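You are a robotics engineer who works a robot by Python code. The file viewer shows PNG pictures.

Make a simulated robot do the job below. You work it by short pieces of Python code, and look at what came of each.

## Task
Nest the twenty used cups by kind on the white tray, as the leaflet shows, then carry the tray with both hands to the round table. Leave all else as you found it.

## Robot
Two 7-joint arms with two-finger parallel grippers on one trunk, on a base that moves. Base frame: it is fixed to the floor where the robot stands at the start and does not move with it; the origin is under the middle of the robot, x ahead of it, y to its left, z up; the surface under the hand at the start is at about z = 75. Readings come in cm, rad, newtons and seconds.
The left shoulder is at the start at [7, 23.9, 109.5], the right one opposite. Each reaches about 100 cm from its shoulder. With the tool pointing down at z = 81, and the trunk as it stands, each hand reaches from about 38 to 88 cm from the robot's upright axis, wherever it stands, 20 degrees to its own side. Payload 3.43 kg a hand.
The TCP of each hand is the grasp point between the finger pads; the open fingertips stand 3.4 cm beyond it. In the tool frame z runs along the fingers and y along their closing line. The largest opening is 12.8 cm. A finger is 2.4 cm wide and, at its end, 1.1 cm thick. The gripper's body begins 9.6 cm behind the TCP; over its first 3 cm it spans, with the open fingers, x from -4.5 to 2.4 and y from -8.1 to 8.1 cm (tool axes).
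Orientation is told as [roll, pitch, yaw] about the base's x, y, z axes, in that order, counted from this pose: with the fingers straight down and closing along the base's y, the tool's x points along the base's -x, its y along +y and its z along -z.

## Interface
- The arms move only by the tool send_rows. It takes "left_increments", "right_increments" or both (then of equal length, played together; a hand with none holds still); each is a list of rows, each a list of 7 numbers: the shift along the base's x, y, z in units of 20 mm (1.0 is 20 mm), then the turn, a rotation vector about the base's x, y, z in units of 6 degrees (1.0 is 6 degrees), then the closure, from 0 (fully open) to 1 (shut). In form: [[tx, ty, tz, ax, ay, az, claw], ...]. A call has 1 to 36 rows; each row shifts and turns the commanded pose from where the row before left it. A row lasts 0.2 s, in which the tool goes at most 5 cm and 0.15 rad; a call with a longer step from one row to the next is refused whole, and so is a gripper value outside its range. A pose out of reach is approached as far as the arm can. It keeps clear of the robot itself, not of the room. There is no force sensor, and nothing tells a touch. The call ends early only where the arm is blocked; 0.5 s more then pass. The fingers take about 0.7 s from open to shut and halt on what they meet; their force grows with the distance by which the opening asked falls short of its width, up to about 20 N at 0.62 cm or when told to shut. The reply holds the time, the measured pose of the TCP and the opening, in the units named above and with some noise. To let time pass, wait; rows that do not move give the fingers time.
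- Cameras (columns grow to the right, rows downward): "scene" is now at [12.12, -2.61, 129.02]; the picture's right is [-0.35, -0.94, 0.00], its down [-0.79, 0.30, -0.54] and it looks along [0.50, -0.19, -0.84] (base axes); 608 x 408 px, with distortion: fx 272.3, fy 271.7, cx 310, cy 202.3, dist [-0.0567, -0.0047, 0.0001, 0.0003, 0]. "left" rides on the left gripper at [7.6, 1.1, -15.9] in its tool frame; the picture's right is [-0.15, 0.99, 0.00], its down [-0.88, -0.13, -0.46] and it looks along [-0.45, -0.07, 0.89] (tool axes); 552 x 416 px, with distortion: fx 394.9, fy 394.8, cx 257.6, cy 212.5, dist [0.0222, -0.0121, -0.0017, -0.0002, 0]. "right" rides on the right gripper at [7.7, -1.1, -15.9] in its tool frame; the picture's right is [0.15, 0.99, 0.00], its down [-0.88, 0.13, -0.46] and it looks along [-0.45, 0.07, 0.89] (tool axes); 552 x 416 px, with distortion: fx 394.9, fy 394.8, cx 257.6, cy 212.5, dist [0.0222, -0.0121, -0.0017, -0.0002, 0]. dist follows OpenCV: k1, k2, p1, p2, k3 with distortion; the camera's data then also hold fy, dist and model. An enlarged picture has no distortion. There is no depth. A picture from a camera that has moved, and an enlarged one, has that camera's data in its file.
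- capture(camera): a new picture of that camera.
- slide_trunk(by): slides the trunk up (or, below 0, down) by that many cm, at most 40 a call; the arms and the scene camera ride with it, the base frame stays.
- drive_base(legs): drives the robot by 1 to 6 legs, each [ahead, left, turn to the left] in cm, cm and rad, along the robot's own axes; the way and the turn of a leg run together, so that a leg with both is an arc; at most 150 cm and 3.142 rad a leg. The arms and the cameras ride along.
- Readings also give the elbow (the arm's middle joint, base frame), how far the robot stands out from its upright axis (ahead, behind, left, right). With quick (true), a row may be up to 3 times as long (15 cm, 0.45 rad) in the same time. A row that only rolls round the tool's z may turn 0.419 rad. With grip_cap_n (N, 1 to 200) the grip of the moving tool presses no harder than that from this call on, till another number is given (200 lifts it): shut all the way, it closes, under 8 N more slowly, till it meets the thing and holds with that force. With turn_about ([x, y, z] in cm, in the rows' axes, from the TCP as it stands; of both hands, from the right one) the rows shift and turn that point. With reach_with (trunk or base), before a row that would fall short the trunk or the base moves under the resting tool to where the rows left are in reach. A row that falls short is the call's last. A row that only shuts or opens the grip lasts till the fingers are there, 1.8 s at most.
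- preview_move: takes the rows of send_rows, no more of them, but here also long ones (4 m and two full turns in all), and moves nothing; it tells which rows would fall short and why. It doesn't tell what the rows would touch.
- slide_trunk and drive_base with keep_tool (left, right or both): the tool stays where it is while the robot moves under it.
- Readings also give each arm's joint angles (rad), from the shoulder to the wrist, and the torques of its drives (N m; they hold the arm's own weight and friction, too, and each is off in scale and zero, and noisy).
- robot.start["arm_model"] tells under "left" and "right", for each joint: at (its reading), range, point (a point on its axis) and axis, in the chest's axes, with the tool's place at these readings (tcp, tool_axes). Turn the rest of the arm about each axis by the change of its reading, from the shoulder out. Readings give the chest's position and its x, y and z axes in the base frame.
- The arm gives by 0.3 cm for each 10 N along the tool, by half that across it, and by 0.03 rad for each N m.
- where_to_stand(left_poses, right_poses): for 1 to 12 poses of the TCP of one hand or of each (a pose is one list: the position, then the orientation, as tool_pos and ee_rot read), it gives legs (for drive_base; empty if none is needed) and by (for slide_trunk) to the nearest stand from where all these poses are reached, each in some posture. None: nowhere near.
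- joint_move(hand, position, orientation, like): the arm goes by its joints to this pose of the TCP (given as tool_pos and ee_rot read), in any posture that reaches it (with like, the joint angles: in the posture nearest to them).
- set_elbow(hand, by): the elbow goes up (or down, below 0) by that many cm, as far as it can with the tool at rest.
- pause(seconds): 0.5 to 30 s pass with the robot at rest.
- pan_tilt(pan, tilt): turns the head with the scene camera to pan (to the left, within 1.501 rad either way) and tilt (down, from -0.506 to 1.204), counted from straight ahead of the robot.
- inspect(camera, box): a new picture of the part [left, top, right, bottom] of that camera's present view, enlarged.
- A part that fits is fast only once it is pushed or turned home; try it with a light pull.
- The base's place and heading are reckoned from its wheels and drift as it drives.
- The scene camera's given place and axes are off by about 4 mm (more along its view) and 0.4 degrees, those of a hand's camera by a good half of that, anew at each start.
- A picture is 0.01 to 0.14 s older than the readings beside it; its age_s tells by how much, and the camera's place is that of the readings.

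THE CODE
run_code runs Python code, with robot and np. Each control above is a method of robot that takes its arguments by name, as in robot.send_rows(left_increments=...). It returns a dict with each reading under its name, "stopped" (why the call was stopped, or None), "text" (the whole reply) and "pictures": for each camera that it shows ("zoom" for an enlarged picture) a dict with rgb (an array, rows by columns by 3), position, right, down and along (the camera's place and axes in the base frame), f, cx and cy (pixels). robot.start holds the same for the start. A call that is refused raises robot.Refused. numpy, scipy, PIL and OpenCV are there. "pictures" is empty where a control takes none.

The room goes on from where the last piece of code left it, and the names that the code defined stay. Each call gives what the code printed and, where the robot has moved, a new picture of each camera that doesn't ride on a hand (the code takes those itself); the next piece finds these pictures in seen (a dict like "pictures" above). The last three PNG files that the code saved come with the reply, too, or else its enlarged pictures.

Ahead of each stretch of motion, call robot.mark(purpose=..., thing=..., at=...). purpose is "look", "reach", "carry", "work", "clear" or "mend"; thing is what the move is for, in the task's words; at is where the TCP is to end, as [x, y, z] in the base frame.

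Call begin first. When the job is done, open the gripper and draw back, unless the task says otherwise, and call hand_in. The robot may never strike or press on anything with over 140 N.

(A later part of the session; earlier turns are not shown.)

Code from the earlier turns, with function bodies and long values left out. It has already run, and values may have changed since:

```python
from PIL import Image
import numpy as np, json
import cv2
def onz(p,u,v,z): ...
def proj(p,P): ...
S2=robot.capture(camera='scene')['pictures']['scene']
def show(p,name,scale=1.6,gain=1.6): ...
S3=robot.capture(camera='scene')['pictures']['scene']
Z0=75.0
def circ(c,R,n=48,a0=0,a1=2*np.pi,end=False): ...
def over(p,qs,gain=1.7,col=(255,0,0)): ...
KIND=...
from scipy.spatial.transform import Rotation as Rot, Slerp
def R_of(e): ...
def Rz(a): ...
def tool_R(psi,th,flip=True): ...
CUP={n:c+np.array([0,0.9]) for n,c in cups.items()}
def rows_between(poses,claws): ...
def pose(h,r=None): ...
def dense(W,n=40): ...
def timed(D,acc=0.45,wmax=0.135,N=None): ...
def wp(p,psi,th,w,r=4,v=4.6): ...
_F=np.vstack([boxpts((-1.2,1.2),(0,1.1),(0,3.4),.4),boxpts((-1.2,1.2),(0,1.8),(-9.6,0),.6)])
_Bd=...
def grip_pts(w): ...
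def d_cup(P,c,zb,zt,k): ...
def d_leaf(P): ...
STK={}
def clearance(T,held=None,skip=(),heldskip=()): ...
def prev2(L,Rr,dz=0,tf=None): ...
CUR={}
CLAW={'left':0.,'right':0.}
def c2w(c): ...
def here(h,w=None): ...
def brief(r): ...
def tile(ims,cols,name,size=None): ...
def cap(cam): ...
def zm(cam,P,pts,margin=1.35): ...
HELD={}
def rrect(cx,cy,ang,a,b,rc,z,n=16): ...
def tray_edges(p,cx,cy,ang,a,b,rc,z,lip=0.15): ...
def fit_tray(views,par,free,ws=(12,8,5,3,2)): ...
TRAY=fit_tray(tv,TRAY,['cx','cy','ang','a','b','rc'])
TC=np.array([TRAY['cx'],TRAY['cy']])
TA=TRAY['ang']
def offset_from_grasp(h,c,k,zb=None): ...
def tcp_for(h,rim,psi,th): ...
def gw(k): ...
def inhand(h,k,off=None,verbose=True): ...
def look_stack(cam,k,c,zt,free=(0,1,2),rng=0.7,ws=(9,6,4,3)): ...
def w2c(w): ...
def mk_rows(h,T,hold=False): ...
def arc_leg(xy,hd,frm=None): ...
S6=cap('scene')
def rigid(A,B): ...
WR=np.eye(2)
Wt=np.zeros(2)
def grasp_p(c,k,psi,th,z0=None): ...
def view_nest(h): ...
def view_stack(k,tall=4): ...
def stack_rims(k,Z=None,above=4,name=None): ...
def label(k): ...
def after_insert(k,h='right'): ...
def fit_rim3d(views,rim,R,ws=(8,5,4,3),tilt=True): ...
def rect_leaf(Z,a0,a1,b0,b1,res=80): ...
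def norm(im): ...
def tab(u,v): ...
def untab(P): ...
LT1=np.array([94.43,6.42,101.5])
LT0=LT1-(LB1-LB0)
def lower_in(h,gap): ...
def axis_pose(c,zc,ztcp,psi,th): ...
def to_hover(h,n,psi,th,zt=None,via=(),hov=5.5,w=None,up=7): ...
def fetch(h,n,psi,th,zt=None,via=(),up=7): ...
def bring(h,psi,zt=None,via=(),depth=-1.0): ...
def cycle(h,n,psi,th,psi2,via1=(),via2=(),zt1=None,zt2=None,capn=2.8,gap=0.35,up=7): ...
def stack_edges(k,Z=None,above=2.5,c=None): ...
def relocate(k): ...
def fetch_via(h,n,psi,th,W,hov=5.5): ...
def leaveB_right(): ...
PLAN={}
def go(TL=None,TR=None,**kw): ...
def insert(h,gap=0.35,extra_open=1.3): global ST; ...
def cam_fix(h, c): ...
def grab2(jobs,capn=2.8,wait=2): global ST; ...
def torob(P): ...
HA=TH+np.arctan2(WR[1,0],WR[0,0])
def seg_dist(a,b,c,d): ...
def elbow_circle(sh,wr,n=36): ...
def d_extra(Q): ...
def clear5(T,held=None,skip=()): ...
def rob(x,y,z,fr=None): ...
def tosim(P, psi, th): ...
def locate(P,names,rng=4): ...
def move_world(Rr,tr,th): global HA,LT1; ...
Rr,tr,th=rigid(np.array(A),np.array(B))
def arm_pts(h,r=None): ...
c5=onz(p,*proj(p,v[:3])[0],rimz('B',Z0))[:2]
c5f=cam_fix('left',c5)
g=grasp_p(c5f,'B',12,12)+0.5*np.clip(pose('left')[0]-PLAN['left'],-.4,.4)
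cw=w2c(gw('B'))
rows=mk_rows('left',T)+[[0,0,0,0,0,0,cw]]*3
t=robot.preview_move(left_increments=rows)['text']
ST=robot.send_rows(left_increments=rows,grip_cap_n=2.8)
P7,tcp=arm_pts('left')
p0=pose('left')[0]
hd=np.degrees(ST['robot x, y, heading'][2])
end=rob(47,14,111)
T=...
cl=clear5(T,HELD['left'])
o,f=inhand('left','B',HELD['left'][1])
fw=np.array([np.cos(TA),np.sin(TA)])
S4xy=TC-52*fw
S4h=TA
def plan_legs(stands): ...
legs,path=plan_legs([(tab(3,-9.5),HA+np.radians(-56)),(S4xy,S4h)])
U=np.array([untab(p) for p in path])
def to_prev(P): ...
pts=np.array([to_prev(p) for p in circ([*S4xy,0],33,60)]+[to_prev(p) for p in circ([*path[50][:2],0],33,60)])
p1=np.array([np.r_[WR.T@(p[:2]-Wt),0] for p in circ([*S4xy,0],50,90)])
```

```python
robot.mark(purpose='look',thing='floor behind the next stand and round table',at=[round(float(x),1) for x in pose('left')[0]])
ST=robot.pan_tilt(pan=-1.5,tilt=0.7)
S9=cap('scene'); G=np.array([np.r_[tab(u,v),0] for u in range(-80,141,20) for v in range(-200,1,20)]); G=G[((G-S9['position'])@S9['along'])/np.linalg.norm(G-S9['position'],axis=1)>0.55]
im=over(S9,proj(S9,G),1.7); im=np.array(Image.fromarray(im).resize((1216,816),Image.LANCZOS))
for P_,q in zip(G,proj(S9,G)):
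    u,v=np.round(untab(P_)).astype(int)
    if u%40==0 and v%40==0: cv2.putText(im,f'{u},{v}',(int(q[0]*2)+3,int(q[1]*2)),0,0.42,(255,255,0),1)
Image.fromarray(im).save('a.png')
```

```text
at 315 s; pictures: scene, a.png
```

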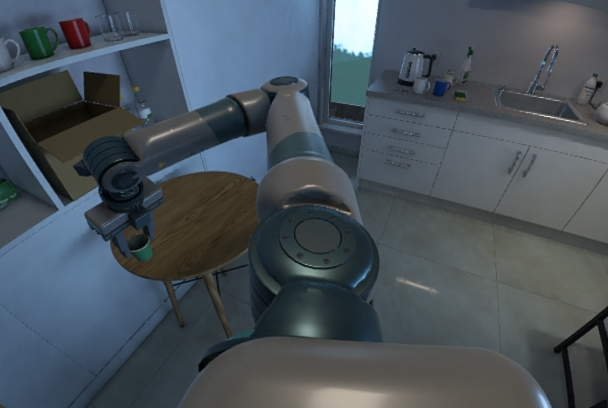

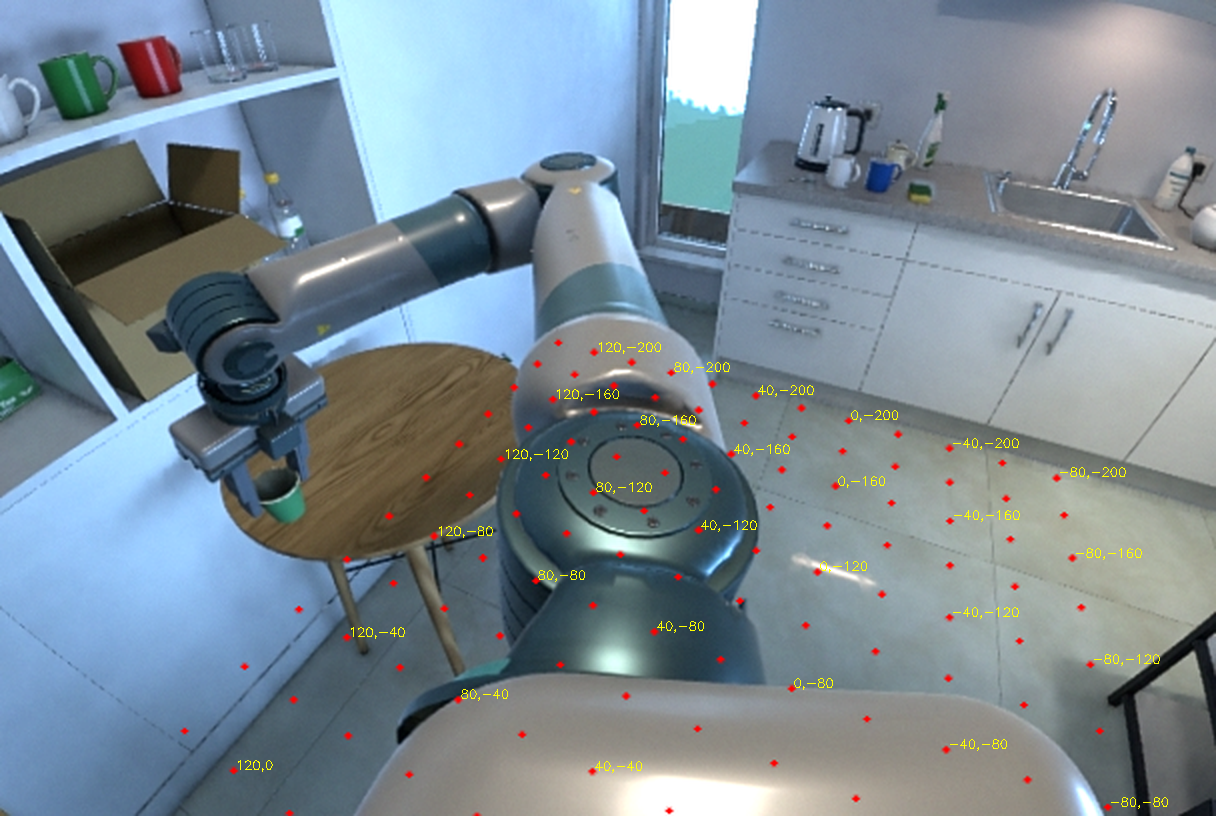

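```python
import inspect as I_
print(LT0,LT1)
h0=ST['robot x, y, heading'][2]
robot.mark(purpose='carry',thing='brown cup and green cup to the white tray',at=[30.0,16.3,95.0])
ST=robot.pan_tilt(pan=-0.05,tilt=0.87)
ST=robot.drive_base(legs=legs); print(ST['text'])
dh=np.degrees(ST['robot x, y, heading'][2]-h0)
for h in CUR: CUR[h][0]+=dh
print(CUR)
```

```text
[ 67.88  40.1  101.5 ] [ 93.81   8.93 101.5 ]
time_s: 320.8
left_tool_pos: [28.62, 26.98, 111.34]
left_ee_rot: [-0.003, 0.21, -2.903]
left_width: 5.55
left_joint angles: [1.799, 0.637, -1.679, 2.34, -1.627, 1.52, 1.841]
left_joint torques: [22.09, -2.83, 8.26, -1.61, -0.22, 0.12, 0.18]
left_elbow: [20.47, 59.72, 137.66]
right_tool_pos: [35.12, -32.83, 106.78]
right_ee_rot: [-0.003, 0.385, 2.81]
right_width: 5.17
right_joint angles: [1.695, 1.457, -1.726, 2.327, -1.957, 1.436, 1.333]
right_joint torques: [8.83, -1.45, 9.42, 0.88, -0.38, 0.12, -0.19]
right_elbow: [4.73, -55.9, 130.44]
trunk travel left (down, up): [-77.7, 16.3]
robot x, y, heading: [-17.08, 8.7, 0.104]
stands out: [53.4, 29.9, 53.8, 73.8]
chest position: [-16.54, 8.51, 129.63]
chest axes: [[0.9951, 0.0988, -0.0033], [-0.0988, 0.9951, 0.0014], [0.0035, -0.0011, 1.0]]
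head pan, tilt: [-0.052, 0.869]
{'left': [np.float64(13.958761069360563), np.float64(12.0)], 'right': [np.float64(-18.372905091403325), np.float64(22.0)]}
at 321 s; pictures: scene
```

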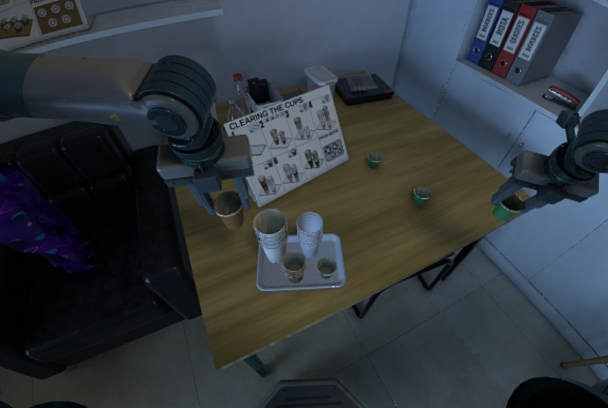

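```python
P=cap('scene'); S10=P
A,B,ims=locate(P,['W','C','B','G','G1','G2'],rng=3)
tile(ims,3,'a.png',(420,420))
A=np.array(A);B=np.array(B); Rr,tr,th=rigid(A,B); print(np.degrees(th),(A@Rr.T+tr-B).round(2))
```

```text
W [ 0.17 -0.79] 0.85
C [ 0.2  -0.97] 0.94
B [ 2.3  -0.14] 0.38
G [ 0.09 -0.75] 0.74
G1 [-0.28 -1.07] 0.97
G2 [-0.08 -1.32] 0.98
-0.6034202699392023 [[ 0.07 -0.06]
 [-0.06  0.1 ]
 [-0.01 -0.04]
 [ 0.02 -0.03]
 [-0.02  0.03]]
at 321 s; pictures: a.png
```

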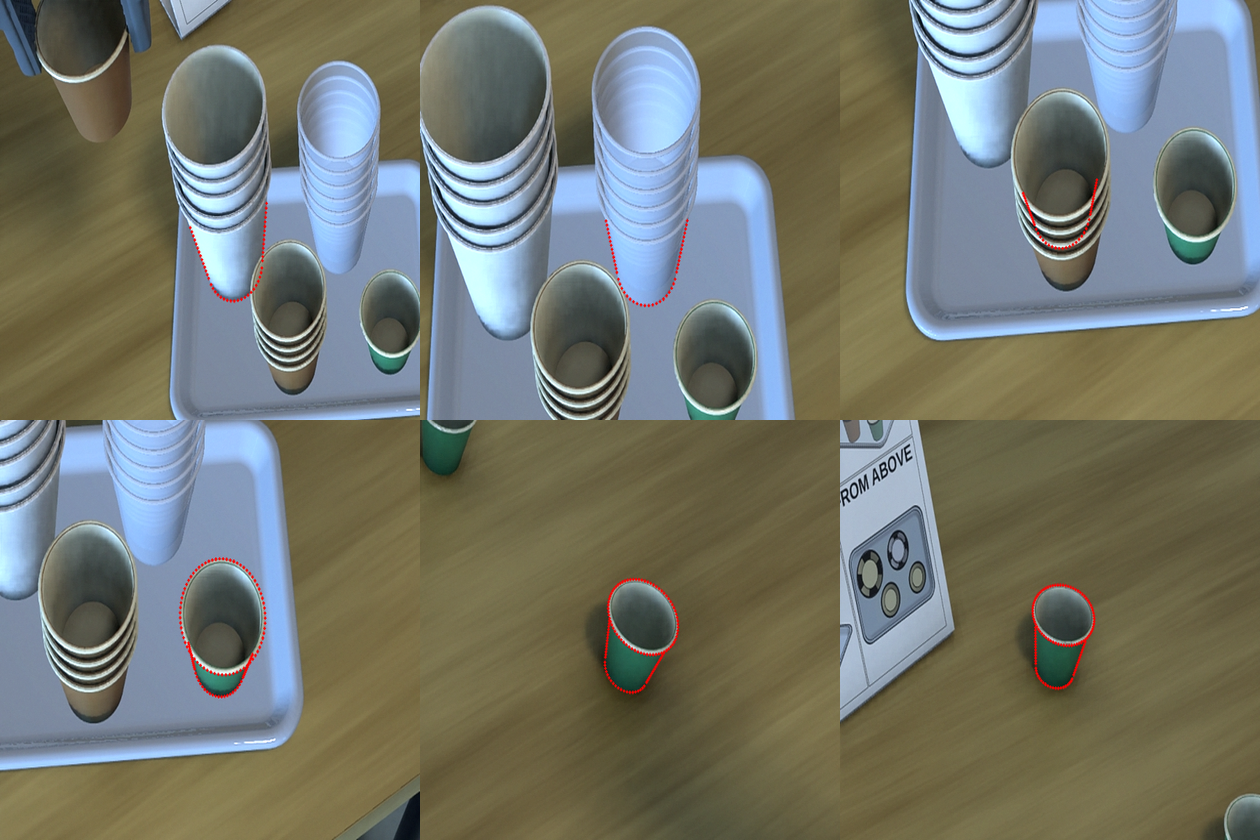

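```python
move_world(Rr,tr,th)
for k in 'BG':
    c,inl,p=relocate(k)
    v,z,inl2,im=look_stack('scene',k,STK[k]['c'],STK[k]['zt'],free=(0,1))
print(STK,CUP)
P=cap('scene'); Z=zm('scene',P,rrect(**TRAY),1.15); t2=fit_tray([Z],TRAY,['cx','cy','ang'],ws=(8,5,3,2)); print(TRAY)
ims=[over(Z,tray_edges(Z,**t2)[0],1.3),im]
for h in ('left','right'):
    o,f=inhand(h,HELD[h][0],HELD[h][1]); ims.append(f['im'])
tile(ims,2,'a.png',(608,416))
sB,sG=STK['B'],STK['G']
for dz in (0,-5,-10):
    print(dz, prev2([([*sB['c'],97],8,12),([*sB['c'],88.5],8,12)],[([*sG['c'],92],-10,22),([*sG['c'],83.5],-10,22),([*CUP['G1'],81.5],-22,22),([*CUP['G2'],81.5],-13,35)],dz))
```

```text
B base at [30.09 15.55] shift [0.02 0.05] 0.88
scene stack B [30.08 15.54] shift [0.   0.04] top 85.12 expected 85.12 inl 0.82
G base at [31.6   6.69] shift [0.01 0.03] 0.77
scene stack G [31.6   6.69] shift [0.01 0.04] top 80.08 expected 80.08 inl 0.94
{'G': {'c': array([31.6 ,  6.65]), 'zb': np.float64(75.26458855757407), 'zt': np.float64(80.08292803856682), 'n': 1}, 'C': {'c': array([38.67, 11.84]), 'zb': np.float64(75.26458855757407), 'zt': np.float64(90.45335421334563), 'n': 6}, 'W': {'c': array([36.76, 21.78]), 'zb': np.float64(75.26458855757407), 'zt': 93.25, 'n': 5}, 'B': {'c': array([30.07, 15.5 ]), 'zb': np.float64(75.26458855757407), 'zt': np.float64(85.12255576943127), 'n': 4}} {'G1': array([ 61.26, -26.52]), 'G2': array([ 79.28, -11.86])}
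{'cx': 34.677, 'cy': 14.308, 'ang': 0.105, 'a': 12.744, 'b': 9.034, 'rc': 2.738, 'z': 77.0} inl 0.85
{'cx': 34.70102124392311, 'cy': 14.275301594927432, 'ang': 0.1051521752007264, 'a': 12.744233674604775, 'b': 9.034176148206926, 'rc': 2.7377730292500893, 'z': 77.0}
left in hand free [-0.15 -0.1   2.46] at given z [ 0.06 -0.08  1.97] expected [0.04 0.   1.97] inl 0.65 width 5.55
right in hand free [0.03 0.02 2.21] at given z [0.09 0.01 2.08] expected [0.02 0.   2.05] inl 0.77 width 5.17
0 left hand would fall short: row 1 (row 1: the arm would meet the other arm; short by 1.0 cm and 0.0 rad; another posture of the arm reaches the last pose; with reach_with the robot looks for a place from which the rows are in reach)
right hand would fall short: row 1, 2, 3, 4 (row 1: the arm would meet the other arm; short by 3.4 cm and 0.017 rad; the last pose is in reach with the trunk moved by -10.0 cm; with reach_with the robot looks for a place from which the rows are in reach)
-5 left hand would fall short: row 1 (row 1: the arm would meet the other arm; short by 0.9 cm and 0.0 rad; another posture of the arm reaches the last pose; with reach_with the robot looks for a place from which the rows are in reach)
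right hand would fall short: row 1, 2, 3, 4 (row 1: the arm would meet the other arm; short by 3.2 cm and 0.017 rad; the last pose is in reach with the trunk moved by -5.0 cm; with reach_with the robot looks for a place from which the rows are in reach)
-10 left hand would fall short: row 1 (row 1: the arm would meet the other arm; short by 0.9 cm and 0.0 rad; another posture of the arm reaches the last pose; with reach_with the robot looks for a place from which the rows are in reach)
right hand would fall short: row 1, 2, 3 (row 1: the arm would meet the other arm; short by 3.1 cm and 0.017 rad; another posture of the arm reaches the last pose; with reach_with the robot looks for a place from which the rows are in reach)
at 321 s; pictures: scene, a.png
```

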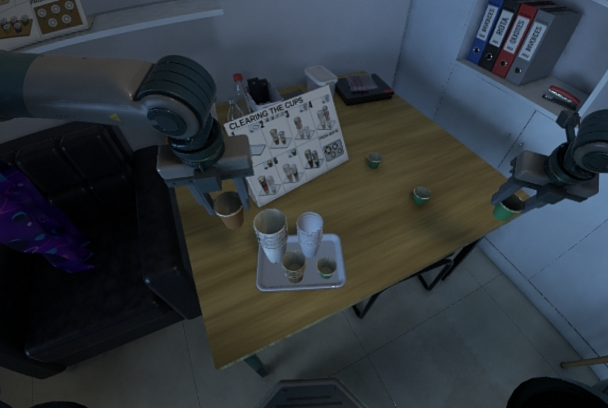

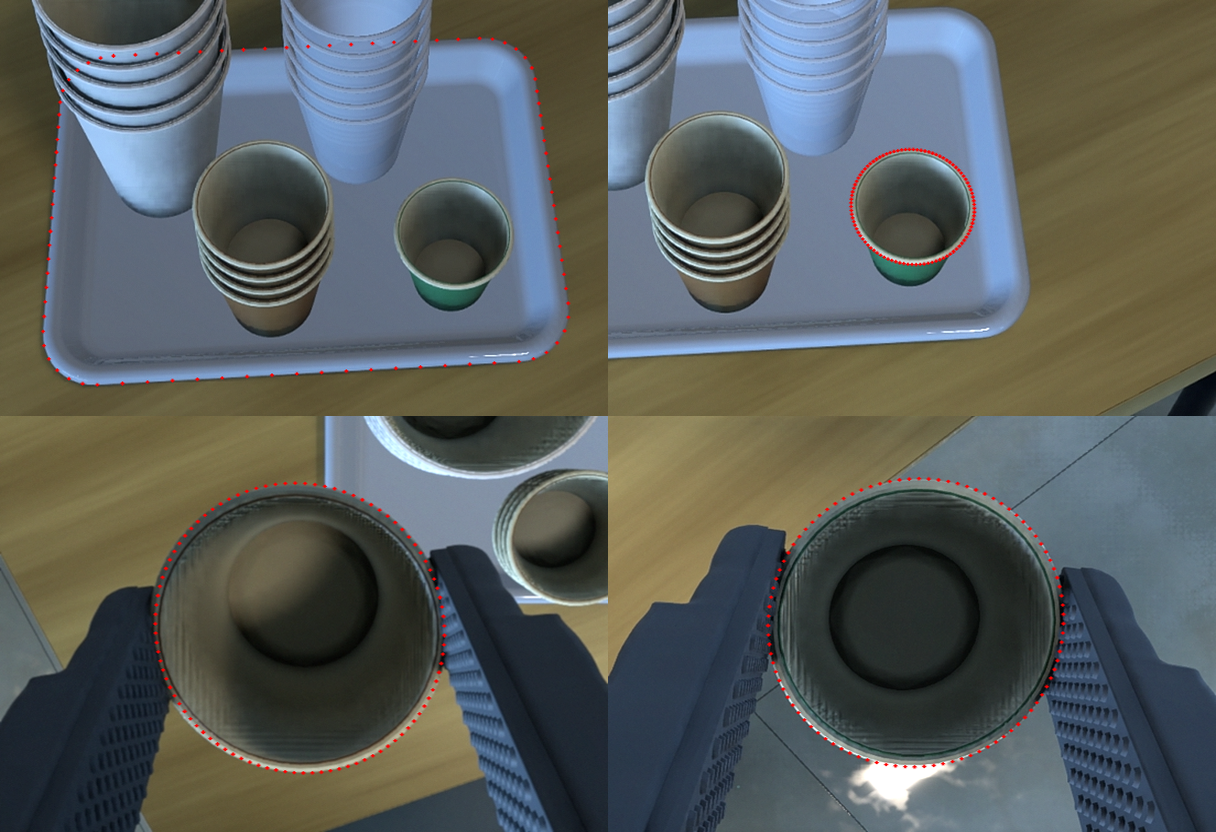

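```python
STK['B']['c']=np.array([30.085,15.545]); STK['G']['c']=np.array([31.6,6.69]); TRAY.update(t2); TC=np.array([t2['cx'],t2['cy']])
sB,sG=STK['B'],STK['G']
for dz in (0,-5,-10,-15):
    print(dz,'L', prev2([([*sB['c'],97],8,12),([*sB['c'],88.5],8,12)],[],dz))
    print(dz,'R', prev2([],[([28,-10,92],5,22),([*sG['c'],92],20,22),([*sG['c'],83.5],20,22),([*sG['c'],92],20,22),([*CUP['G1'],81.5],-22,22),([*CUP['G2'],81.5],-13,35)],dz))
Z=view_stack('W',1); stack_edges('W',Z); show(Z['rgb'],'a.png') if False else Image.fromarray(Z['rgb']).resize((Z['rgb'].shape[1]*2,Z['rgb'].shape[0]*2),Image.LANCZOS).save('a.png')
```

```text
0 L every row is in reach
0 R right hand would fall short: row 6 (row 6: the arm is stretched; short by 4.1 cm and 0.052 rad; the last pose is in reach with the trunk moved by -10.0 cm; with reach_with the robot looks for a place from which the rows are in reach)
-5 L every row is in reach
-5 R right hand would fall short: row 1, 2, 6 (row 1: joint 4 at its end (1 is at the shoulder); short by 12.0 cm and 0.192 rad; the last pose is in reach with the trunk moved by -5.0 cm; with reach_with the robot looks for a place from which the rows are in reach)
-10 L every row is in reach
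-10 R right hand would fall short: row 1, 2 (row 1: joint 4 at its end (1 is at the shoulder); short by 12.2 cm and 0.209 rad; another posture of the arm reaches the last pose; with reach_with the robot looks for a place from which the rows are in reach)
-15 L every row is in reach
-15 R right hand would fall short: row 1, 2 (row 1: joint 4 at its end (1 is at the shoulder); short by 12.5 cm and 0.227 rad; another posture of the arm reaches the last pose; with reach_with the robot looks for a place from which the rows are in reach)
W bead lower edges [[86.83, 88.47, 90.53, 92.05], [86.85, 88.47, 90.55, 92.07], [86.15, 86.93, 87.65, 88.55, 89.89, 90.65, 91.41, 92.17, 92.95]] steps [[1.64, 2.06, 1.52], [1.62, 2.08, 1.52], [0.78, 0.72, 0.9, 1.34, 0.76, 0.76, 0.76, 0.78]]
at 321 s; pictures: scene, a.png
```

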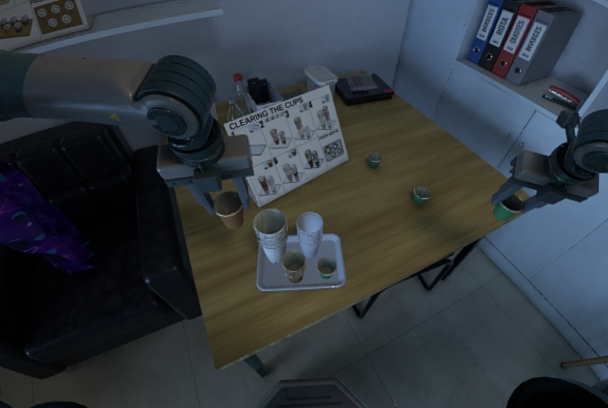

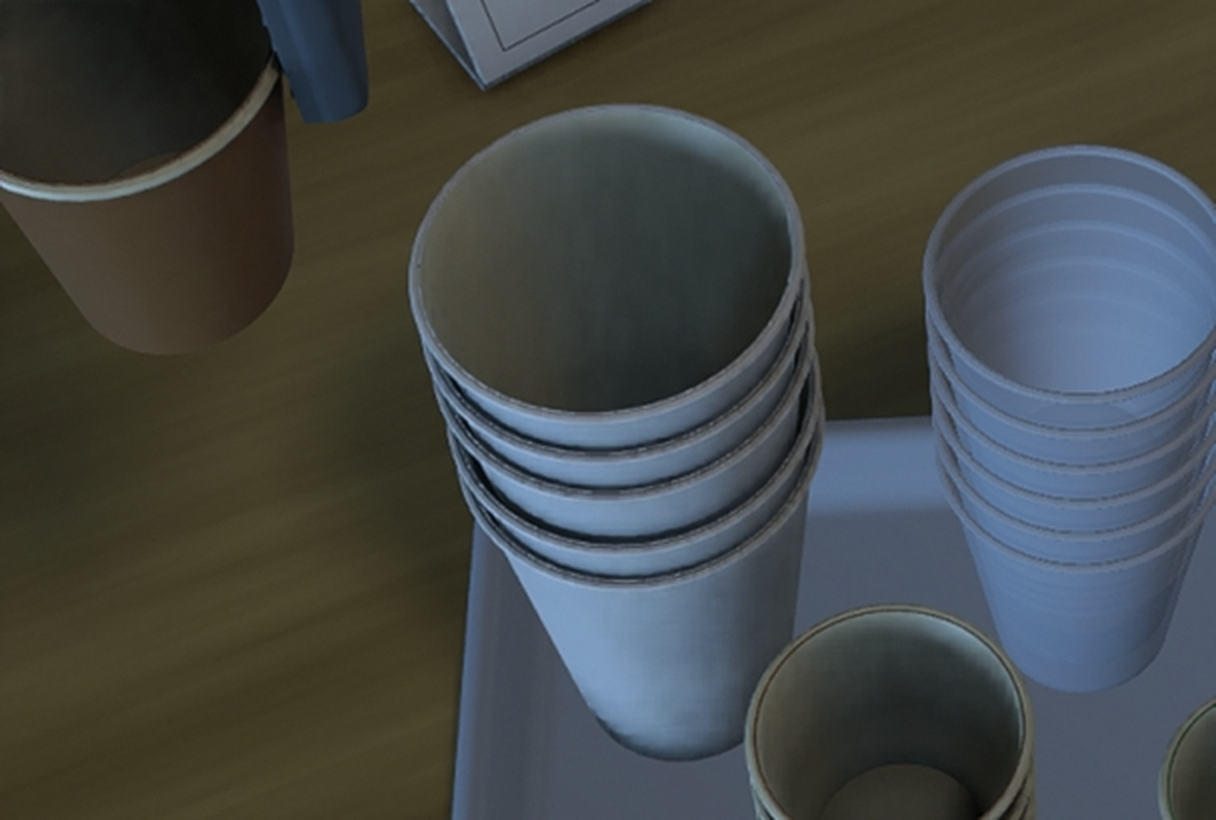

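```python
def bring_direct(h,psi,W,depth=-1.0,other=None):
    k=HELD[h][0]; s=STK[k]; th=CUR[h][1]; w=c2w(CLAW[h]); H=KIND[k]['H']
    q=tcp_for(h,np.array([*s['c'],s['zt']-depth+H-0.11]),psi,th)
    T=timed(dense([here(h)]+W(q,psi,th,w)+[wp(q,psi,th,w,v=2)]),acc=0.4); cl=clearance(T,HELD[h]); print(len(T),q,cl); assert min(cl.values())>0.6
    return T,q
T,q=bring_direct('left',10,lambda q,psi,th,w:[wp(q+[-0.8,0,10],psi,th,w,r=6)])
robot.mark(purpose='carry',thing=label('B'),at=[round(float(x),1) for x in q-[0,0,5.3]])
go(TL=T)
Z,im=view_nest('left'); o,f=inhand('left','B',HELD['left'][1])
tile([im,f['im']],2,'a.png',(608,416))
```

```text
9 [29.64 15.47 93.95] {'cup:stackB': 0.9, 'cup:stackW': 1.7, 'g:stackW': 2.0, 'g:stackC': 2.9}
t 322.9 stopped None | L [29.7, 15.47, 93.8] 5.55 elb [27.97, 47.53, 125.28] | R [35.09, -32.8, 106.83] 5.17 elb [4.73, -55.9, 130.44] | chest z 129.59
{"left joints allow a turn about the tool's z of": [5.411, -1.396]}
left in hand free [ 0.12 -0.25  2.09] at given z [ 0.16 -0.24  1.99] expected [0.04 0.   1.97] inl 0.61 width 5.55
at 323 s; pictures: scene, a.png
```

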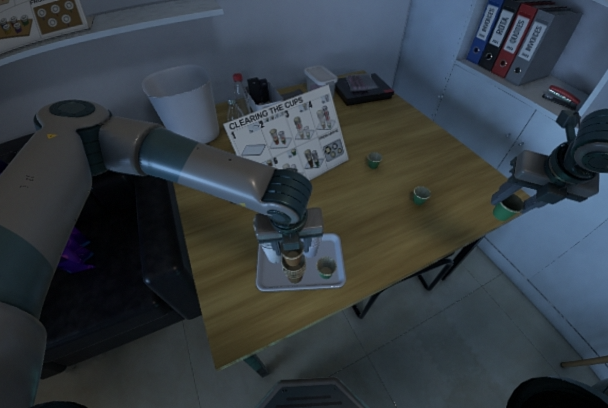

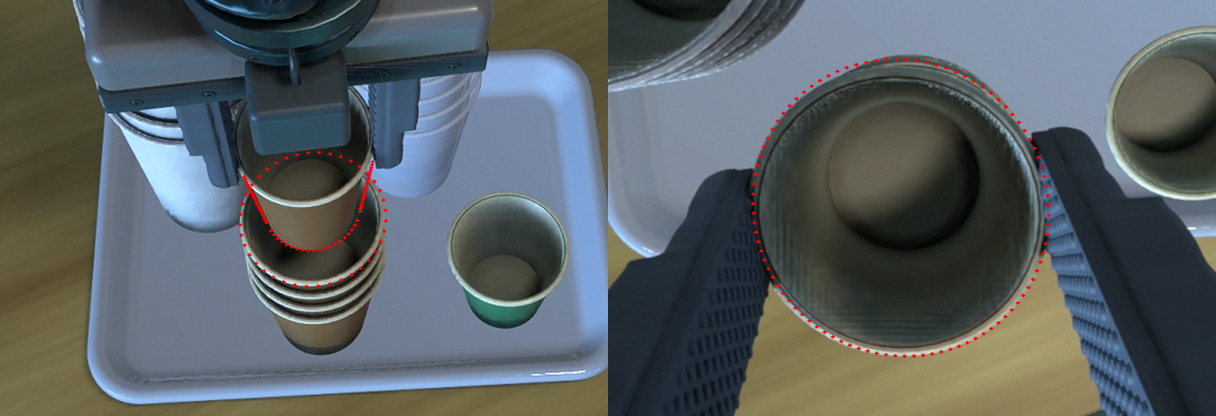

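```python
insert('left',gap=0.3,extra_open=1.4)
im0,cs,inl=after_insert('B'); stack_edges('B')
tile([im0],1,'a.png',(800,600))
```

```text
t 324.3 stopped None | L [29.69, 15.47, 88.95] 7.88 elb [27.6, 47.32, 122.13] | R [35.09, -32.81, 106.81] 5.14 elb [4.73, -55.9, 130.44] | chest z 129.61
{"left joints allow a turn about the tool's z of": [5.411, -1.571]}
  err [ 0.05  0.   -0.05] held rim was 2.07 above
B rim tops [(np.float64(81.17), 0.85), (np.float64(82.43), 0.94), (np.float64(83.69), 0.95), (np.float64(84.97), 1.0), (np.float64(86.45), 0.83)]
   expected [81.28 82.56 83.84 85.12 86.4 ]
   top rim by scene camera, shift [-0.12  0.02] 0.48
B bead lower edges [[80.92, 82.18, 83.42, 84.7, 86.2], [80.96, 82.22, 83.46, 84.76, 86.24], [80.98, 82.22, 83.48, 84.78, 86.28]] steps [[1.26, 1.24, 1.28, 1.5], [1.26, 1.24, 1.3, 1.48], [1.24, 1.26, 1.3, 1.5]]
at 324 s; pictures: scene, a.png
```

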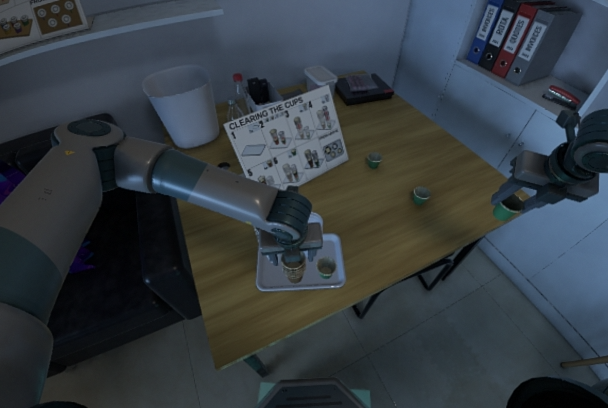

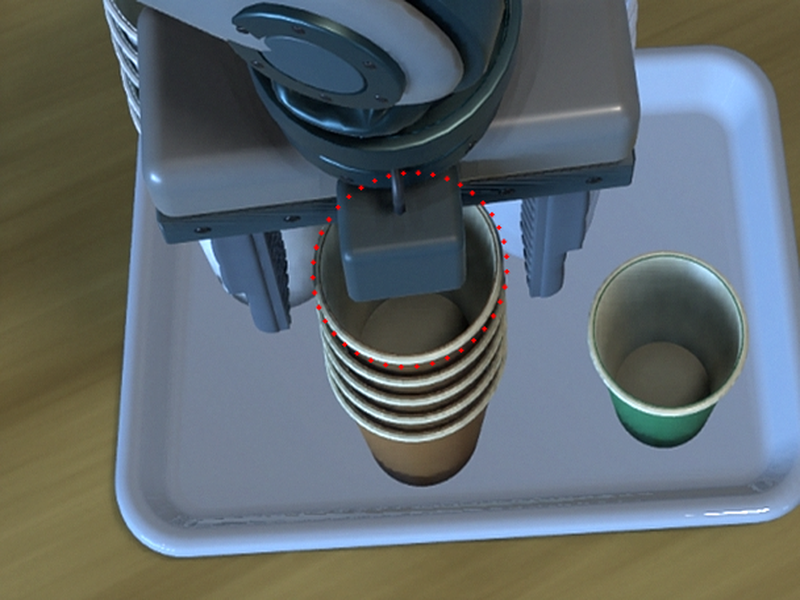

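```python
s=STK['B']
v,z,inl,im=look_stack('left','B',s['c'],s['zt'])
v2,z2,inl2,im2=look_stack('left','B',s['c'],s['zt'],free=(0,1))
Z=view_stack('B',1); zs,imu=stack_rims('B',Z,2)
P=cap('scene'); Z2=zm('scene',P,np.vstack([circ([*s['c'],s['zt']],3.3),circ([*s['c'],81],3.3)]),1.05)
tile([im,Z2['rgb']*1.5,imu],3,'a.png',(608,500))
```

```text
left stack B [30.16 15.75] shift [0.08 0.2 ] top 86.33 expected 86.4 inl 0.8
left stack B [30.19 15.74] shift [0.1 0.2] top 86.4 expected 86.4 inl 0.69
B rim tops [(np.float64(81.19), 0.8), (np.float64(82.43), 1.0), (np.float64(83.69), 0.93), (np.float64(84.97), 0.92), (np.float64(86.45), 0.81)]
Traceback (most recent call last):
  File "code112", line 6, in <module>
    tile([im,Z2['rgb']*1.5,imu],3,'a.png',(608,500))
    ~~~~^^^^^^^^^^^^^^^^^^^^^^^^^^^^^^^^^^^^^^^^^^^^
  File "code25", line 4, in tile
    ims=[np.array(Image.fromarray(i).resize(size,Image.LANCZOS)) for i in ims]
                  ~~~~~~~~~~~~~~~^^^
TypeError: Cannot handle this data type: (1, 1, 3), <f8
at 324 s; pictures: 747_zoom.png, 749_zoom.png, 751_zoom.png
```

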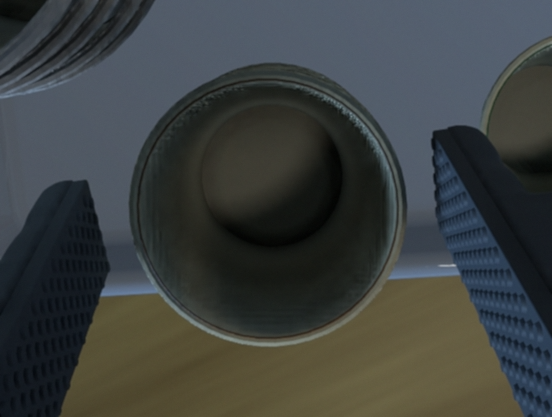

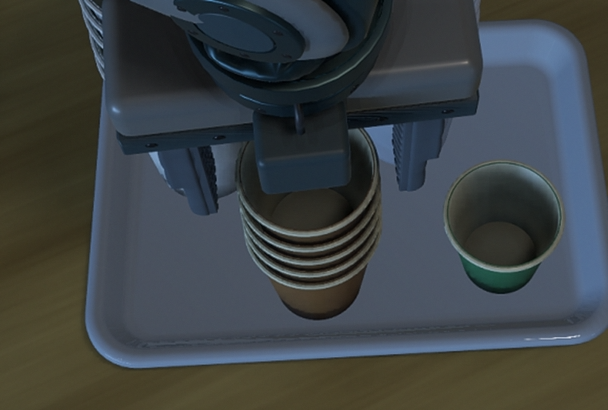

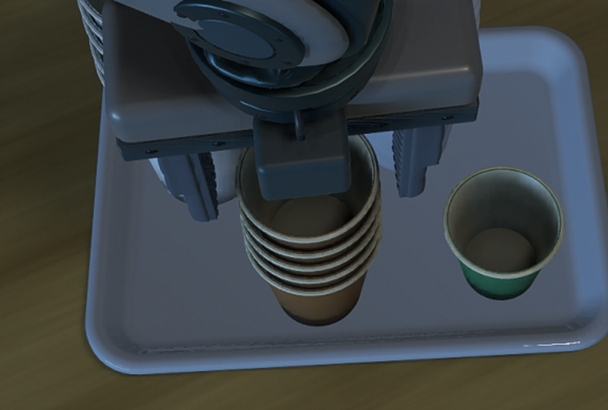

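```python
print(_F.round(1).tolist()); print(_Bd.min(0),_Bd.max(0),len(_Bd))
k='G'; s=STK[k]
for psi in (-10,0,10,20,28,36,45):
    R=tool_R(psi,22); low=3.4*np.cos(np.radians(22))+1.2*np.sin(np.radians(22))
    q=np.array([*s['c'],0])-R@HELD['right'][1]; q[2]=s['zt']+0.3+low
    T=np.array([[*q,psi,22,7.3],[*(q+[0,0,6]),psi,22,7.3]])
    print(psi,clearance(T,None,skip=('stackG',)))
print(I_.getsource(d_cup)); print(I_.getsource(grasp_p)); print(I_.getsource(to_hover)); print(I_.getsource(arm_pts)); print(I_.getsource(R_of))
```

```text
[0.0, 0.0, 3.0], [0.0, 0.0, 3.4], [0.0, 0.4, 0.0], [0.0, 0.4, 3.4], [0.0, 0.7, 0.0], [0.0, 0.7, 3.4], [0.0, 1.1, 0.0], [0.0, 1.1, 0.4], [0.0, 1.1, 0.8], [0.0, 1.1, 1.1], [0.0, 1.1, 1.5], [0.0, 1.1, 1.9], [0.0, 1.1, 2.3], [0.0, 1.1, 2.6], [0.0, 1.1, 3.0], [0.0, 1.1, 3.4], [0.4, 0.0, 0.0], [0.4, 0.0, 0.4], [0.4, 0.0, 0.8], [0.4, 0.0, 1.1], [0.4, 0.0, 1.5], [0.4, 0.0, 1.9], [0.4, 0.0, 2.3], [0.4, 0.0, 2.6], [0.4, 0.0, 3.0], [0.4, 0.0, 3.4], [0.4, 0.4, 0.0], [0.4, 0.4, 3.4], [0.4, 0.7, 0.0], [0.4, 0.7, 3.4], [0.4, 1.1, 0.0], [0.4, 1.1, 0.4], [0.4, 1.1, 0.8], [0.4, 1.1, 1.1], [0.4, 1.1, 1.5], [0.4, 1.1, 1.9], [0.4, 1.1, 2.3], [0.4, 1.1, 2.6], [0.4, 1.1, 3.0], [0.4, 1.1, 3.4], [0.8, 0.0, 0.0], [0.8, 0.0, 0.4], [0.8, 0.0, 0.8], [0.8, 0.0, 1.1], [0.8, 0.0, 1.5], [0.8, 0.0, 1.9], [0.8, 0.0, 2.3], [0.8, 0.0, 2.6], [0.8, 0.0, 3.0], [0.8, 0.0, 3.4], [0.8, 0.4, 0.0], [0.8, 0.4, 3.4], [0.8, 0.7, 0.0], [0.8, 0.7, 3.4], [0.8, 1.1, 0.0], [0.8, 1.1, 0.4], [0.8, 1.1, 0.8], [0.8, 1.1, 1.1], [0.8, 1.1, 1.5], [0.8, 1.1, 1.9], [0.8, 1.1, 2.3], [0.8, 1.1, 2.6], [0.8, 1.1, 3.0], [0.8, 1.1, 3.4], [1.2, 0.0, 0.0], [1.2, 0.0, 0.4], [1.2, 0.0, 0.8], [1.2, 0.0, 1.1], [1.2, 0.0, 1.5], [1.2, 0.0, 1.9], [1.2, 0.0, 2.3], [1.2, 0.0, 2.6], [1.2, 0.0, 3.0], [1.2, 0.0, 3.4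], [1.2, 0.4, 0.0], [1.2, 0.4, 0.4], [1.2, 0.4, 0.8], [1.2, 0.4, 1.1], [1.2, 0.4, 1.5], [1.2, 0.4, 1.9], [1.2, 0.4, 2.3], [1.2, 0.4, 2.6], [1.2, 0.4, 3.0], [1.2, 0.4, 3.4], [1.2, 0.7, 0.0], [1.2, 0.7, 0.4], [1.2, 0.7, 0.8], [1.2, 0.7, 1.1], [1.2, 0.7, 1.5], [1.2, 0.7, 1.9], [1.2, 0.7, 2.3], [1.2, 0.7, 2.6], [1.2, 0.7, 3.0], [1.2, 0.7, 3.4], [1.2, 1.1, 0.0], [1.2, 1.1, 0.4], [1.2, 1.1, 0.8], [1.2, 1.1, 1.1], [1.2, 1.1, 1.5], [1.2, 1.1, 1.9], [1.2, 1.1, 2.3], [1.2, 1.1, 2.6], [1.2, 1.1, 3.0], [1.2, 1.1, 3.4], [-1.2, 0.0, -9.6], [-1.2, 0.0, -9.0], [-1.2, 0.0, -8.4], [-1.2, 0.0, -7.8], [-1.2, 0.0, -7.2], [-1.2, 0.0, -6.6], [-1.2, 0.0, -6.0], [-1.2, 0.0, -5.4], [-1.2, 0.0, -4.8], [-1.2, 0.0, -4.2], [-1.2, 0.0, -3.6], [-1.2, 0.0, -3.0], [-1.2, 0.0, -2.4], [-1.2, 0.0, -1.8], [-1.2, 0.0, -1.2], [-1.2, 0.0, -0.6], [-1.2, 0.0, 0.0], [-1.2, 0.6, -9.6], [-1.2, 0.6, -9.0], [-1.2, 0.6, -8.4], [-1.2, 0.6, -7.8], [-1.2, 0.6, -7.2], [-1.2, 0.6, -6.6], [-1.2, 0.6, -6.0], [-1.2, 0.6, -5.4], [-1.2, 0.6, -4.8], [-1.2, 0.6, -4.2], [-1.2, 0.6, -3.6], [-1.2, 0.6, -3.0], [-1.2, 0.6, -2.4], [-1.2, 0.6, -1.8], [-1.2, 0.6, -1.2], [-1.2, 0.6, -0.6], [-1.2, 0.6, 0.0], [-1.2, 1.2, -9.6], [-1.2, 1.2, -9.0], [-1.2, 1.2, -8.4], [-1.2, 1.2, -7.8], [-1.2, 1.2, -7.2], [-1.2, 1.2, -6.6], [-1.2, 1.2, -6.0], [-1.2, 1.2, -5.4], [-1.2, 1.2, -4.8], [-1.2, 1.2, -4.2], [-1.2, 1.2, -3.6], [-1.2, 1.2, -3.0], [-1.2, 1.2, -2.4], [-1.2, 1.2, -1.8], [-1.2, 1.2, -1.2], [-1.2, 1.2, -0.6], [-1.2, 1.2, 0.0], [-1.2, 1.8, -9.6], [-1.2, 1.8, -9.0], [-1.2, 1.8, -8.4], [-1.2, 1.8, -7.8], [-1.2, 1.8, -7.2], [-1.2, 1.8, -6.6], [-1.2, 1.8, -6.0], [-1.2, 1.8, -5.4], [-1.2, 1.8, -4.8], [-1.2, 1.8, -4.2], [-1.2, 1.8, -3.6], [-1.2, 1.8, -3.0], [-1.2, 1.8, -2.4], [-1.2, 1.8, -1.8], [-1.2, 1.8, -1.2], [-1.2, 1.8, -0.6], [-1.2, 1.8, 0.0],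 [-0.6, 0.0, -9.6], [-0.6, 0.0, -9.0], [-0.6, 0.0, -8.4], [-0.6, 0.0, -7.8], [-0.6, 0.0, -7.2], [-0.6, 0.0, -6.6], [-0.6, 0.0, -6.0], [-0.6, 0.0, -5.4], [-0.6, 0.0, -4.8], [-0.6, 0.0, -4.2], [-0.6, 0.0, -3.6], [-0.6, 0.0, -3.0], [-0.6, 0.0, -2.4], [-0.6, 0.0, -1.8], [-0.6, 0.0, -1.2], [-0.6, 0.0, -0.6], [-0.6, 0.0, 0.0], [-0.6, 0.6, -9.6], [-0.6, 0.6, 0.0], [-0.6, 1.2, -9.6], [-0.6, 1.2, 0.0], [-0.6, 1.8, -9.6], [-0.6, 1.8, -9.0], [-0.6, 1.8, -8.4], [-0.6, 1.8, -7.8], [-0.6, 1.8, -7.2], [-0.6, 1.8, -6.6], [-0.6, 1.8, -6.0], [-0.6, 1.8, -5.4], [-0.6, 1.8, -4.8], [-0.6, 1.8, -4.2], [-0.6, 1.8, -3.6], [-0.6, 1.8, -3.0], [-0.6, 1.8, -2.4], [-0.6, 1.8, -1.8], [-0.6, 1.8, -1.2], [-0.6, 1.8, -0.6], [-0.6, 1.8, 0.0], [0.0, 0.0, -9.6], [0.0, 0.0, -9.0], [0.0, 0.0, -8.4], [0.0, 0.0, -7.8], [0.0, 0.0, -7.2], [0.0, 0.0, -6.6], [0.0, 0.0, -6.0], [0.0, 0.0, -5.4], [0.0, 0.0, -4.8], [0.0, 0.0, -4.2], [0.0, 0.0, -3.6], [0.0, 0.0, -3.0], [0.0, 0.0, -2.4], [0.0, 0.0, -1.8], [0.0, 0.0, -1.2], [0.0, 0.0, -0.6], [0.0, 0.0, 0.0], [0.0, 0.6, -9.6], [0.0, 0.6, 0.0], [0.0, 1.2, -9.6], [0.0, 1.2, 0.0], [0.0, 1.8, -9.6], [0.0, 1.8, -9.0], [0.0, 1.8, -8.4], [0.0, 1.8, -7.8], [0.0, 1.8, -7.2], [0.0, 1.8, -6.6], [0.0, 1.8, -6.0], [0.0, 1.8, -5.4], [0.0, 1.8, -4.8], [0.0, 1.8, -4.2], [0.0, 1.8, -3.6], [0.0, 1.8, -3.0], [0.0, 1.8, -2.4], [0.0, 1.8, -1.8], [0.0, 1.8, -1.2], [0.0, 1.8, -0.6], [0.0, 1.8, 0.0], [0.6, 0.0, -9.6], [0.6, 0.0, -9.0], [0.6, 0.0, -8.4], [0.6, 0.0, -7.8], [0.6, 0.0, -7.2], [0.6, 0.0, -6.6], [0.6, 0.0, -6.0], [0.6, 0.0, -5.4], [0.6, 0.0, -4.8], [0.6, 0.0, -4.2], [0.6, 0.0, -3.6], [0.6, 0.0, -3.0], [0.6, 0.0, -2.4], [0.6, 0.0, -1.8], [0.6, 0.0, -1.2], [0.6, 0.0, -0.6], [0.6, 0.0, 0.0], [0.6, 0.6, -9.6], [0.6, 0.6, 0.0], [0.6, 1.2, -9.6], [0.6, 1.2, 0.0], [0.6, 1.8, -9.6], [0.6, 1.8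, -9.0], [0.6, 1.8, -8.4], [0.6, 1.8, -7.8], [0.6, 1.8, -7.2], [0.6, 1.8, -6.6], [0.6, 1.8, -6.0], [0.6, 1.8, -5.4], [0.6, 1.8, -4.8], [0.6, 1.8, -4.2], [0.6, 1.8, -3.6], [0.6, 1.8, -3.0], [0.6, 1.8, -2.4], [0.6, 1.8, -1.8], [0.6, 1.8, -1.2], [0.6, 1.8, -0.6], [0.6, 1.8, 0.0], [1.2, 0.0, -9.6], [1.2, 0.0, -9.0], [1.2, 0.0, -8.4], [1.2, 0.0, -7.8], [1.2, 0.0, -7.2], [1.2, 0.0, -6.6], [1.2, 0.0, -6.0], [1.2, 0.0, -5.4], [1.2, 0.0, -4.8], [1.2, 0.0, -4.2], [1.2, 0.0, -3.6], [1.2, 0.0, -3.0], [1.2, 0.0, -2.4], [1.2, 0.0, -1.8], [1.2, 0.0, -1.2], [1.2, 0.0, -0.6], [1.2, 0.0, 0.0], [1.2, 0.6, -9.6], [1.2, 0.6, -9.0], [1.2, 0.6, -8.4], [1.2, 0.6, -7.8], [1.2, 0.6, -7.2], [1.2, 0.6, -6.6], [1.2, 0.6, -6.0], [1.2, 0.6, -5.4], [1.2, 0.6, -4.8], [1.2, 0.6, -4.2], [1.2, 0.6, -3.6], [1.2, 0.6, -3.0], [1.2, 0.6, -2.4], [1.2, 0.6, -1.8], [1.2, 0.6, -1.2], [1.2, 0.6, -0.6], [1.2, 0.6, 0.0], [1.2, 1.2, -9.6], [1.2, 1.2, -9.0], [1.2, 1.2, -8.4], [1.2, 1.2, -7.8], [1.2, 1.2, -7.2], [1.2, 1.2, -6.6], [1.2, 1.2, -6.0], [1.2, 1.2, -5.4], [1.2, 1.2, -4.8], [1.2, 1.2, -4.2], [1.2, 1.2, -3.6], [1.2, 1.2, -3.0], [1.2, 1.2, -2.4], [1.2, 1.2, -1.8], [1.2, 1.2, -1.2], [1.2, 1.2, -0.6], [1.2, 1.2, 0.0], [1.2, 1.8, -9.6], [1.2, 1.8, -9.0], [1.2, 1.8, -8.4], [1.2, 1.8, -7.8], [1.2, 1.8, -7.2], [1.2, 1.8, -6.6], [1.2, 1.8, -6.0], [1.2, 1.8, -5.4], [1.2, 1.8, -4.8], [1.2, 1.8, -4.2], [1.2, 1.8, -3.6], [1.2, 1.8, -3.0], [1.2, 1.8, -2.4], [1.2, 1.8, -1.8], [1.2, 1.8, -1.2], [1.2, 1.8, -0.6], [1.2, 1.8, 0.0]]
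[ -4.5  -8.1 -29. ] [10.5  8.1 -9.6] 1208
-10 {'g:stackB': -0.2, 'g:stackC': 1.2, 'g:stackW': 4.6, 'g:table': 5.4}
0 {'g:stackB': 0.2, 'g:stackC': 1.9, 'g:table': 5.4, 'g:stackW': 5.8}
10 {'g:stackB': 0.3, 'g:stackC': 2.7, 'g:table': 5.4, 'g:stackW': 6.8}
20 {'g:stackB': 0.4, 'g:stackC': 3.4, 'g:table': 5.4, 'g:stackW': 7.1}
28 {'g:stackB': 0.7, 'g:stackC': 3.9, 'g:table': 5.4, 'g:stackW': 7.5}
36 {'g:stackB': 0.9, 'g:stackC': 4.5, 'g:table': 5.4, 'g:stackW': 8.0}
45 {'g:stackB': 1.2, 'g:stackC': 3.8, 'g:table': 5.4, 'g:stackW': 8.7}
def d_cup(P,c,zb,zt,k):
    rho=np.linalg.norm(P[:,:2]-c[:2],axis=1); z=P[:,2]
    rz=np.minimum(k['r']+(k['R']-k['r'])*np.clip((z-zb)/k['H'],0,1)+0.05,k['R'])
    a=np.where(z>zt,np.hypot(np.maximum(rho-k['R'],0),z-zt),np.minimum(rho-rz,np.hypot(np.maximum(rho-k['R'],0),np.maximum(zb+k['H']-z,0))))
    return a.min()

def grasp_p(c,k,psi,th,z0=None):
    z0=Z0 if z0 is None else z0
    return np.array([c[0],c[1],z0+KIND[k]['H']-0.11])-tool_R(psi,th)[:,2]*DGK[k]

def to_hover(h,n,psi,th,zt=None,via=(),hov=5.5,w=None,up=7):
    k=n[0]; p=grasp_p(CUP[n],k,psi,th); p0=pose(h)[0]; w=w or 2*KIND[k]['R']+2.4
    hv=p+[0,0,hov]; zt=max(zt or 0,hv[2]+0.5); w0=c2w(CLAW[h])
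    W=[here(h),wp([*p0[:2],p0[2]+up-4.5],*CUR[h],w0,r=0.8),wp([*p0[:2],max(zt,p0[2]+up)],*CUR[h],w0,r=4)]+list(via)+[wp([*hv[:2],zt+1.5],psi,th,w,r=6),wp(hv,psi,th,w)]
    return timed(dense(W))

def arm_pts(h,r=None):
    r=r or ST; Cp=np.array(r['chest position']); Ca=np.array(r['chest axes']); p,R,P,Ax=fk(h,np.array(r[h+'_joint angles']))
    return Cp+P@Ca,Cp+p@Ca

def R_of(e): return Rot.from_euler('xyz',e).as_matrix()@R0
at 324 s; pictures: none, as the robot has not moved
```

```python
def Rx_(a): return Rot.from_rotvec([a,0,0]).as_matrix()
def R3(psi,th,roll): return Rz(np.radians(psi))@Rx_(np.radians(roll))@tool_R(0,th)
ROLL={'left':0.0,'right':0.0}
def w3(p,psi,th,roll,w,r=4,v=4.6): return dict(x=np.r_[p,psi,th,w,roll,v].astype(float),r=r)
def here3(h): return w3(pose(h)[0],CUR[h][0],CUR[h][1],ROLL[h],c2w(CLAW[h]))
def dense3(W,n=40):
    X=[w['x'] for w in W]; out=[X[0]]; cur=X[0]
    for i in range(1,len(X)):
        if i<len(X)-1:
            r=W[i]['r']; la=np.linalg.norm(X[i][:3]-X[i-1][:3]); lb=np.linalg.norm(X[i+1][:3]-X[i][:3])
            fa=min(r/max(la,1e-6),0.5 if i>1 else 0.8); fb=min(r/max(lb,1e-6),0.5 if i<len(X)-2 else 0.8)
            A=X[i]+(X[i-1]-X[i])*fa; B=X[i]+(X[i+1]-X[i])*fb
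            out+=[cur+(A-cur)*t for t in np.linspace(0,1,n)[1:]]
            out+=[(1-t)**2*A+2*t*(1-t)*X[i]+t*t*B for t in np.linspace(0,1,n)[1:]]; cur=B
        else: out+=[cur+(X[i]-cur)*t for t in np.linspace(0,1,n)[1:]]
    return np.array(out)
def timed3(D,acc=0.45,wmax=0.125,N=None):
    ds=np.linalg.norm(np.diff(D[:,:3],axis=0),axis=1); da=np.radians(np.linalg.norm(np.diff(D[:,[3,4,6]],axis=0),axis=1))
    s=np.maximum(np.maximum(ds/4.6,da/wmax),1e-6); vm=np.minimum(1,s/np.maximum(ds/D[1:,7],1e-9))
    v=np.r_[0.15,vm]; v[-1]=0.12
    for i in range(1,len(v)): v[i]=min(v[i],np.sqrt(v[i-1]**2+2*acc*s[i-1]))
    for i in range(len(v)-2,-1,-1): v[i]=min(v[i],np.sqrt(v[i+1]**2+2*acc*0.6*s[i]))
    t=np.r_[0,np.cumsum(s/((v[1:]+v[:-1])/2))]; N=max(N or 0,int(np.ceil(t[-1])))
    tt=np.linspace(0,t[-1],N+1); return np.stack([np.interp(tt,t,D[:,j]) for j in range(7)],1)
def clear3(T,held=None,skip=(),dz=0):
    best={}; X=np.vstack([T[:-1]+(T[1:]-T[:-1])*f for f in (0,.5)]+[T[-1:]])
    for x in X:
        R=R3(x[3],x[4],x[6]); p=x[:3]+[0,0,dz]; sets=[('g',grip_pts(x[5] if held is None else 2*KIND[held[0]]['R'])@R.T+p)]
        if held is not None:
            k=KIND[held[0]]; rim=p+R@held[1]; sets.append(('cup',np.vstack([circ(rim-[0,0,k['H']*f],k['R']+(k['r']-k['R'])*f,16) for f in (0,.33,.66,1)])))
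        for tag,Q in sets:
            D={n:d_cup(Q,c,Z0,Z0+KIND[n[0]]['H'],KIND[n[0]]) for n,c in CUP.items() if n not in skip}
            D.update({'stack'+n:d_cup(Q,s['c'],s['zb'],s['zt'],KIND[n]) for n,s in STK.items() if 'stack'+n not in skip}); D['leaflet']=d_leaf(Q)
            if tag=='g' and 'table' not in skip: D['table']=Q[:,2].min()-Z0
            for n,v in D.items(): best[tag+':'+n]=min(best.get(tag+':'+n,99),v)
    return {n:round(float(v),1) for n,v in sorted(best.items(),key=lambda a:a[1])[:4]}
def rows3(h,T,hold=False):
    P=[(x[:3],R3(x[3],x[4],x[6])) for x in T]; p0,Rm=pose(h); dR=Rot.from_matrix(Rm@P[0][1].T).as_rotvec(); dp=p0-P[0][0]; n=len(P)-1; m=max(1,min(n,6))
    P=[(p+dp*max(0,1-i/m),Rot.from_rotvec(dR*max(0,1-i/m)).as_matrix()@R) for i,(p,R) in enumerate(P)]
    return rows_between(P,[CLAW[h] if (hold or h in HELD) else w2c(x[5]) for x in T[1:]])
def go3(TL=None,TR=None,preview=False,**kw):
    global ST
    rows={h:rows3(h,T) for h,T in (('left',TL),('right',TR)) if T is not None}; n=max(len(v) for v in rows.values())
    for h in rows: rows[h]+=[[0,0,0,0,0,0,rows[h][-1][6]]]*(n-len(rows[h]))
    t=robot.preview_move(**{h+'_increments':v for h,v in rows.items()})['text']
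    if preview: return t
    assert 'every row is in reach' in t,t
    ST=robot.send_rows(**{h+'_increments':v for h,v in rows.items()},**kw); brief(ST)
    for h,v in rows.items(): CLAW[h]=v[-1][6]
    assert not ST['stopped']
    for h,T in (('left',TL),('right',TR)):
        if T is not None:
            CUR[h]=[T[-1][3],T[-1][4]]; ROLL[h]=T[-1][6]; PLAN[h]=T[-1][:3].copy(); p,R=pose(h)
            print('  off',h,(p-T[-1][:3]).round(2),Rot.from_matrix(R@R3(*CUR[h],ROLL[h]).T).as_rotvec().round(3))
def trf(x,y,z): return np.r_[np.array([TRAY['cx'],TRAY['cy']])+Rz(TRAY['ang'])[:2,:2]@[x,y],z]
ta=np.degrees(TRAY['ang'])
p0=pose('left')[0]; w0=c2w(CLAW['left']); pre=trf(-0.5,18.0,82.5+10)
TL=timed3(dense3([here3('left'),w3(p0+[0,0,3],10,12,0,w0,r=1,v=3),w3(p0+[-1,0,12],10,12,0,w0,r=5),w3(trf(-4,13,100),ta,5,-25,5,r=8),w3(pre,ta,0,-45,3)]))
sG=STK['G']; qG=tcp_for('right',np.array([*sG['c'],sG['zt']+1+KIND['G']['H']-0.11]),38,22); wG=c2w(CLAW['right'])
TR=timed3(dense3([here3('right'),w3([36,-15,103],5,22,0,wG,r=15),w3(qG+[0,0,10],38,22,0,wG)]),acc=0.25,N=len(TL)+3)
print(len(TL),len(TR),clear3(TL),clear3(TL[3:]),clear3(TL[-2:],dz=-10),clear3(TR,HELD['right']),clear3(TR[-2:],HELD['right'],dz=-10))
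print(go3(TL,TR,preview=True))
print(prev2([],[([36,-15,93],5,22),(qG,38,22),(qG-[0,0,4],38,22),(qG+[0,0,5],38,22),([48,-12,92],0,18),([*CUP['G1'],81.5],-15,15),([*CUP['G2'],81.5],-5,35)],-10))
```

```text
13 17 {'g:stackB': 0.7, 'g:stackW': 1.7, 'g:stackC': 2.8, 'g:stackG': 5.4} {'g:stackW': 1.7, 'g:stackC': 4.6, 'g:stackB': 6.8, 'g:stackG': 13.1} {'g:stackW': 2.8, 'g:table': 3.3, 'g:stackB': 8.6, 'g:stackC': 13.0} {'cup:stackC': 3.4, 'cup:stackB': 6.0, 'g:stackC': 6.1, 'g:stackB': 8.3} {'cup:stackG': 0.9, 'g:stackB': 1.5, 'cup:stackC': 2.3, 'cup:stackB': 2.9}
every row is in reach
right hand would fall short: row 4 (row 4: the arm would meet the other arm; short by 4.8 cm and 0.0 rad; another posture of the arm reaches the last pose; with reach_with the robot looks for a place from which the rows are in reach)
at 324 s; pictures: scene
```

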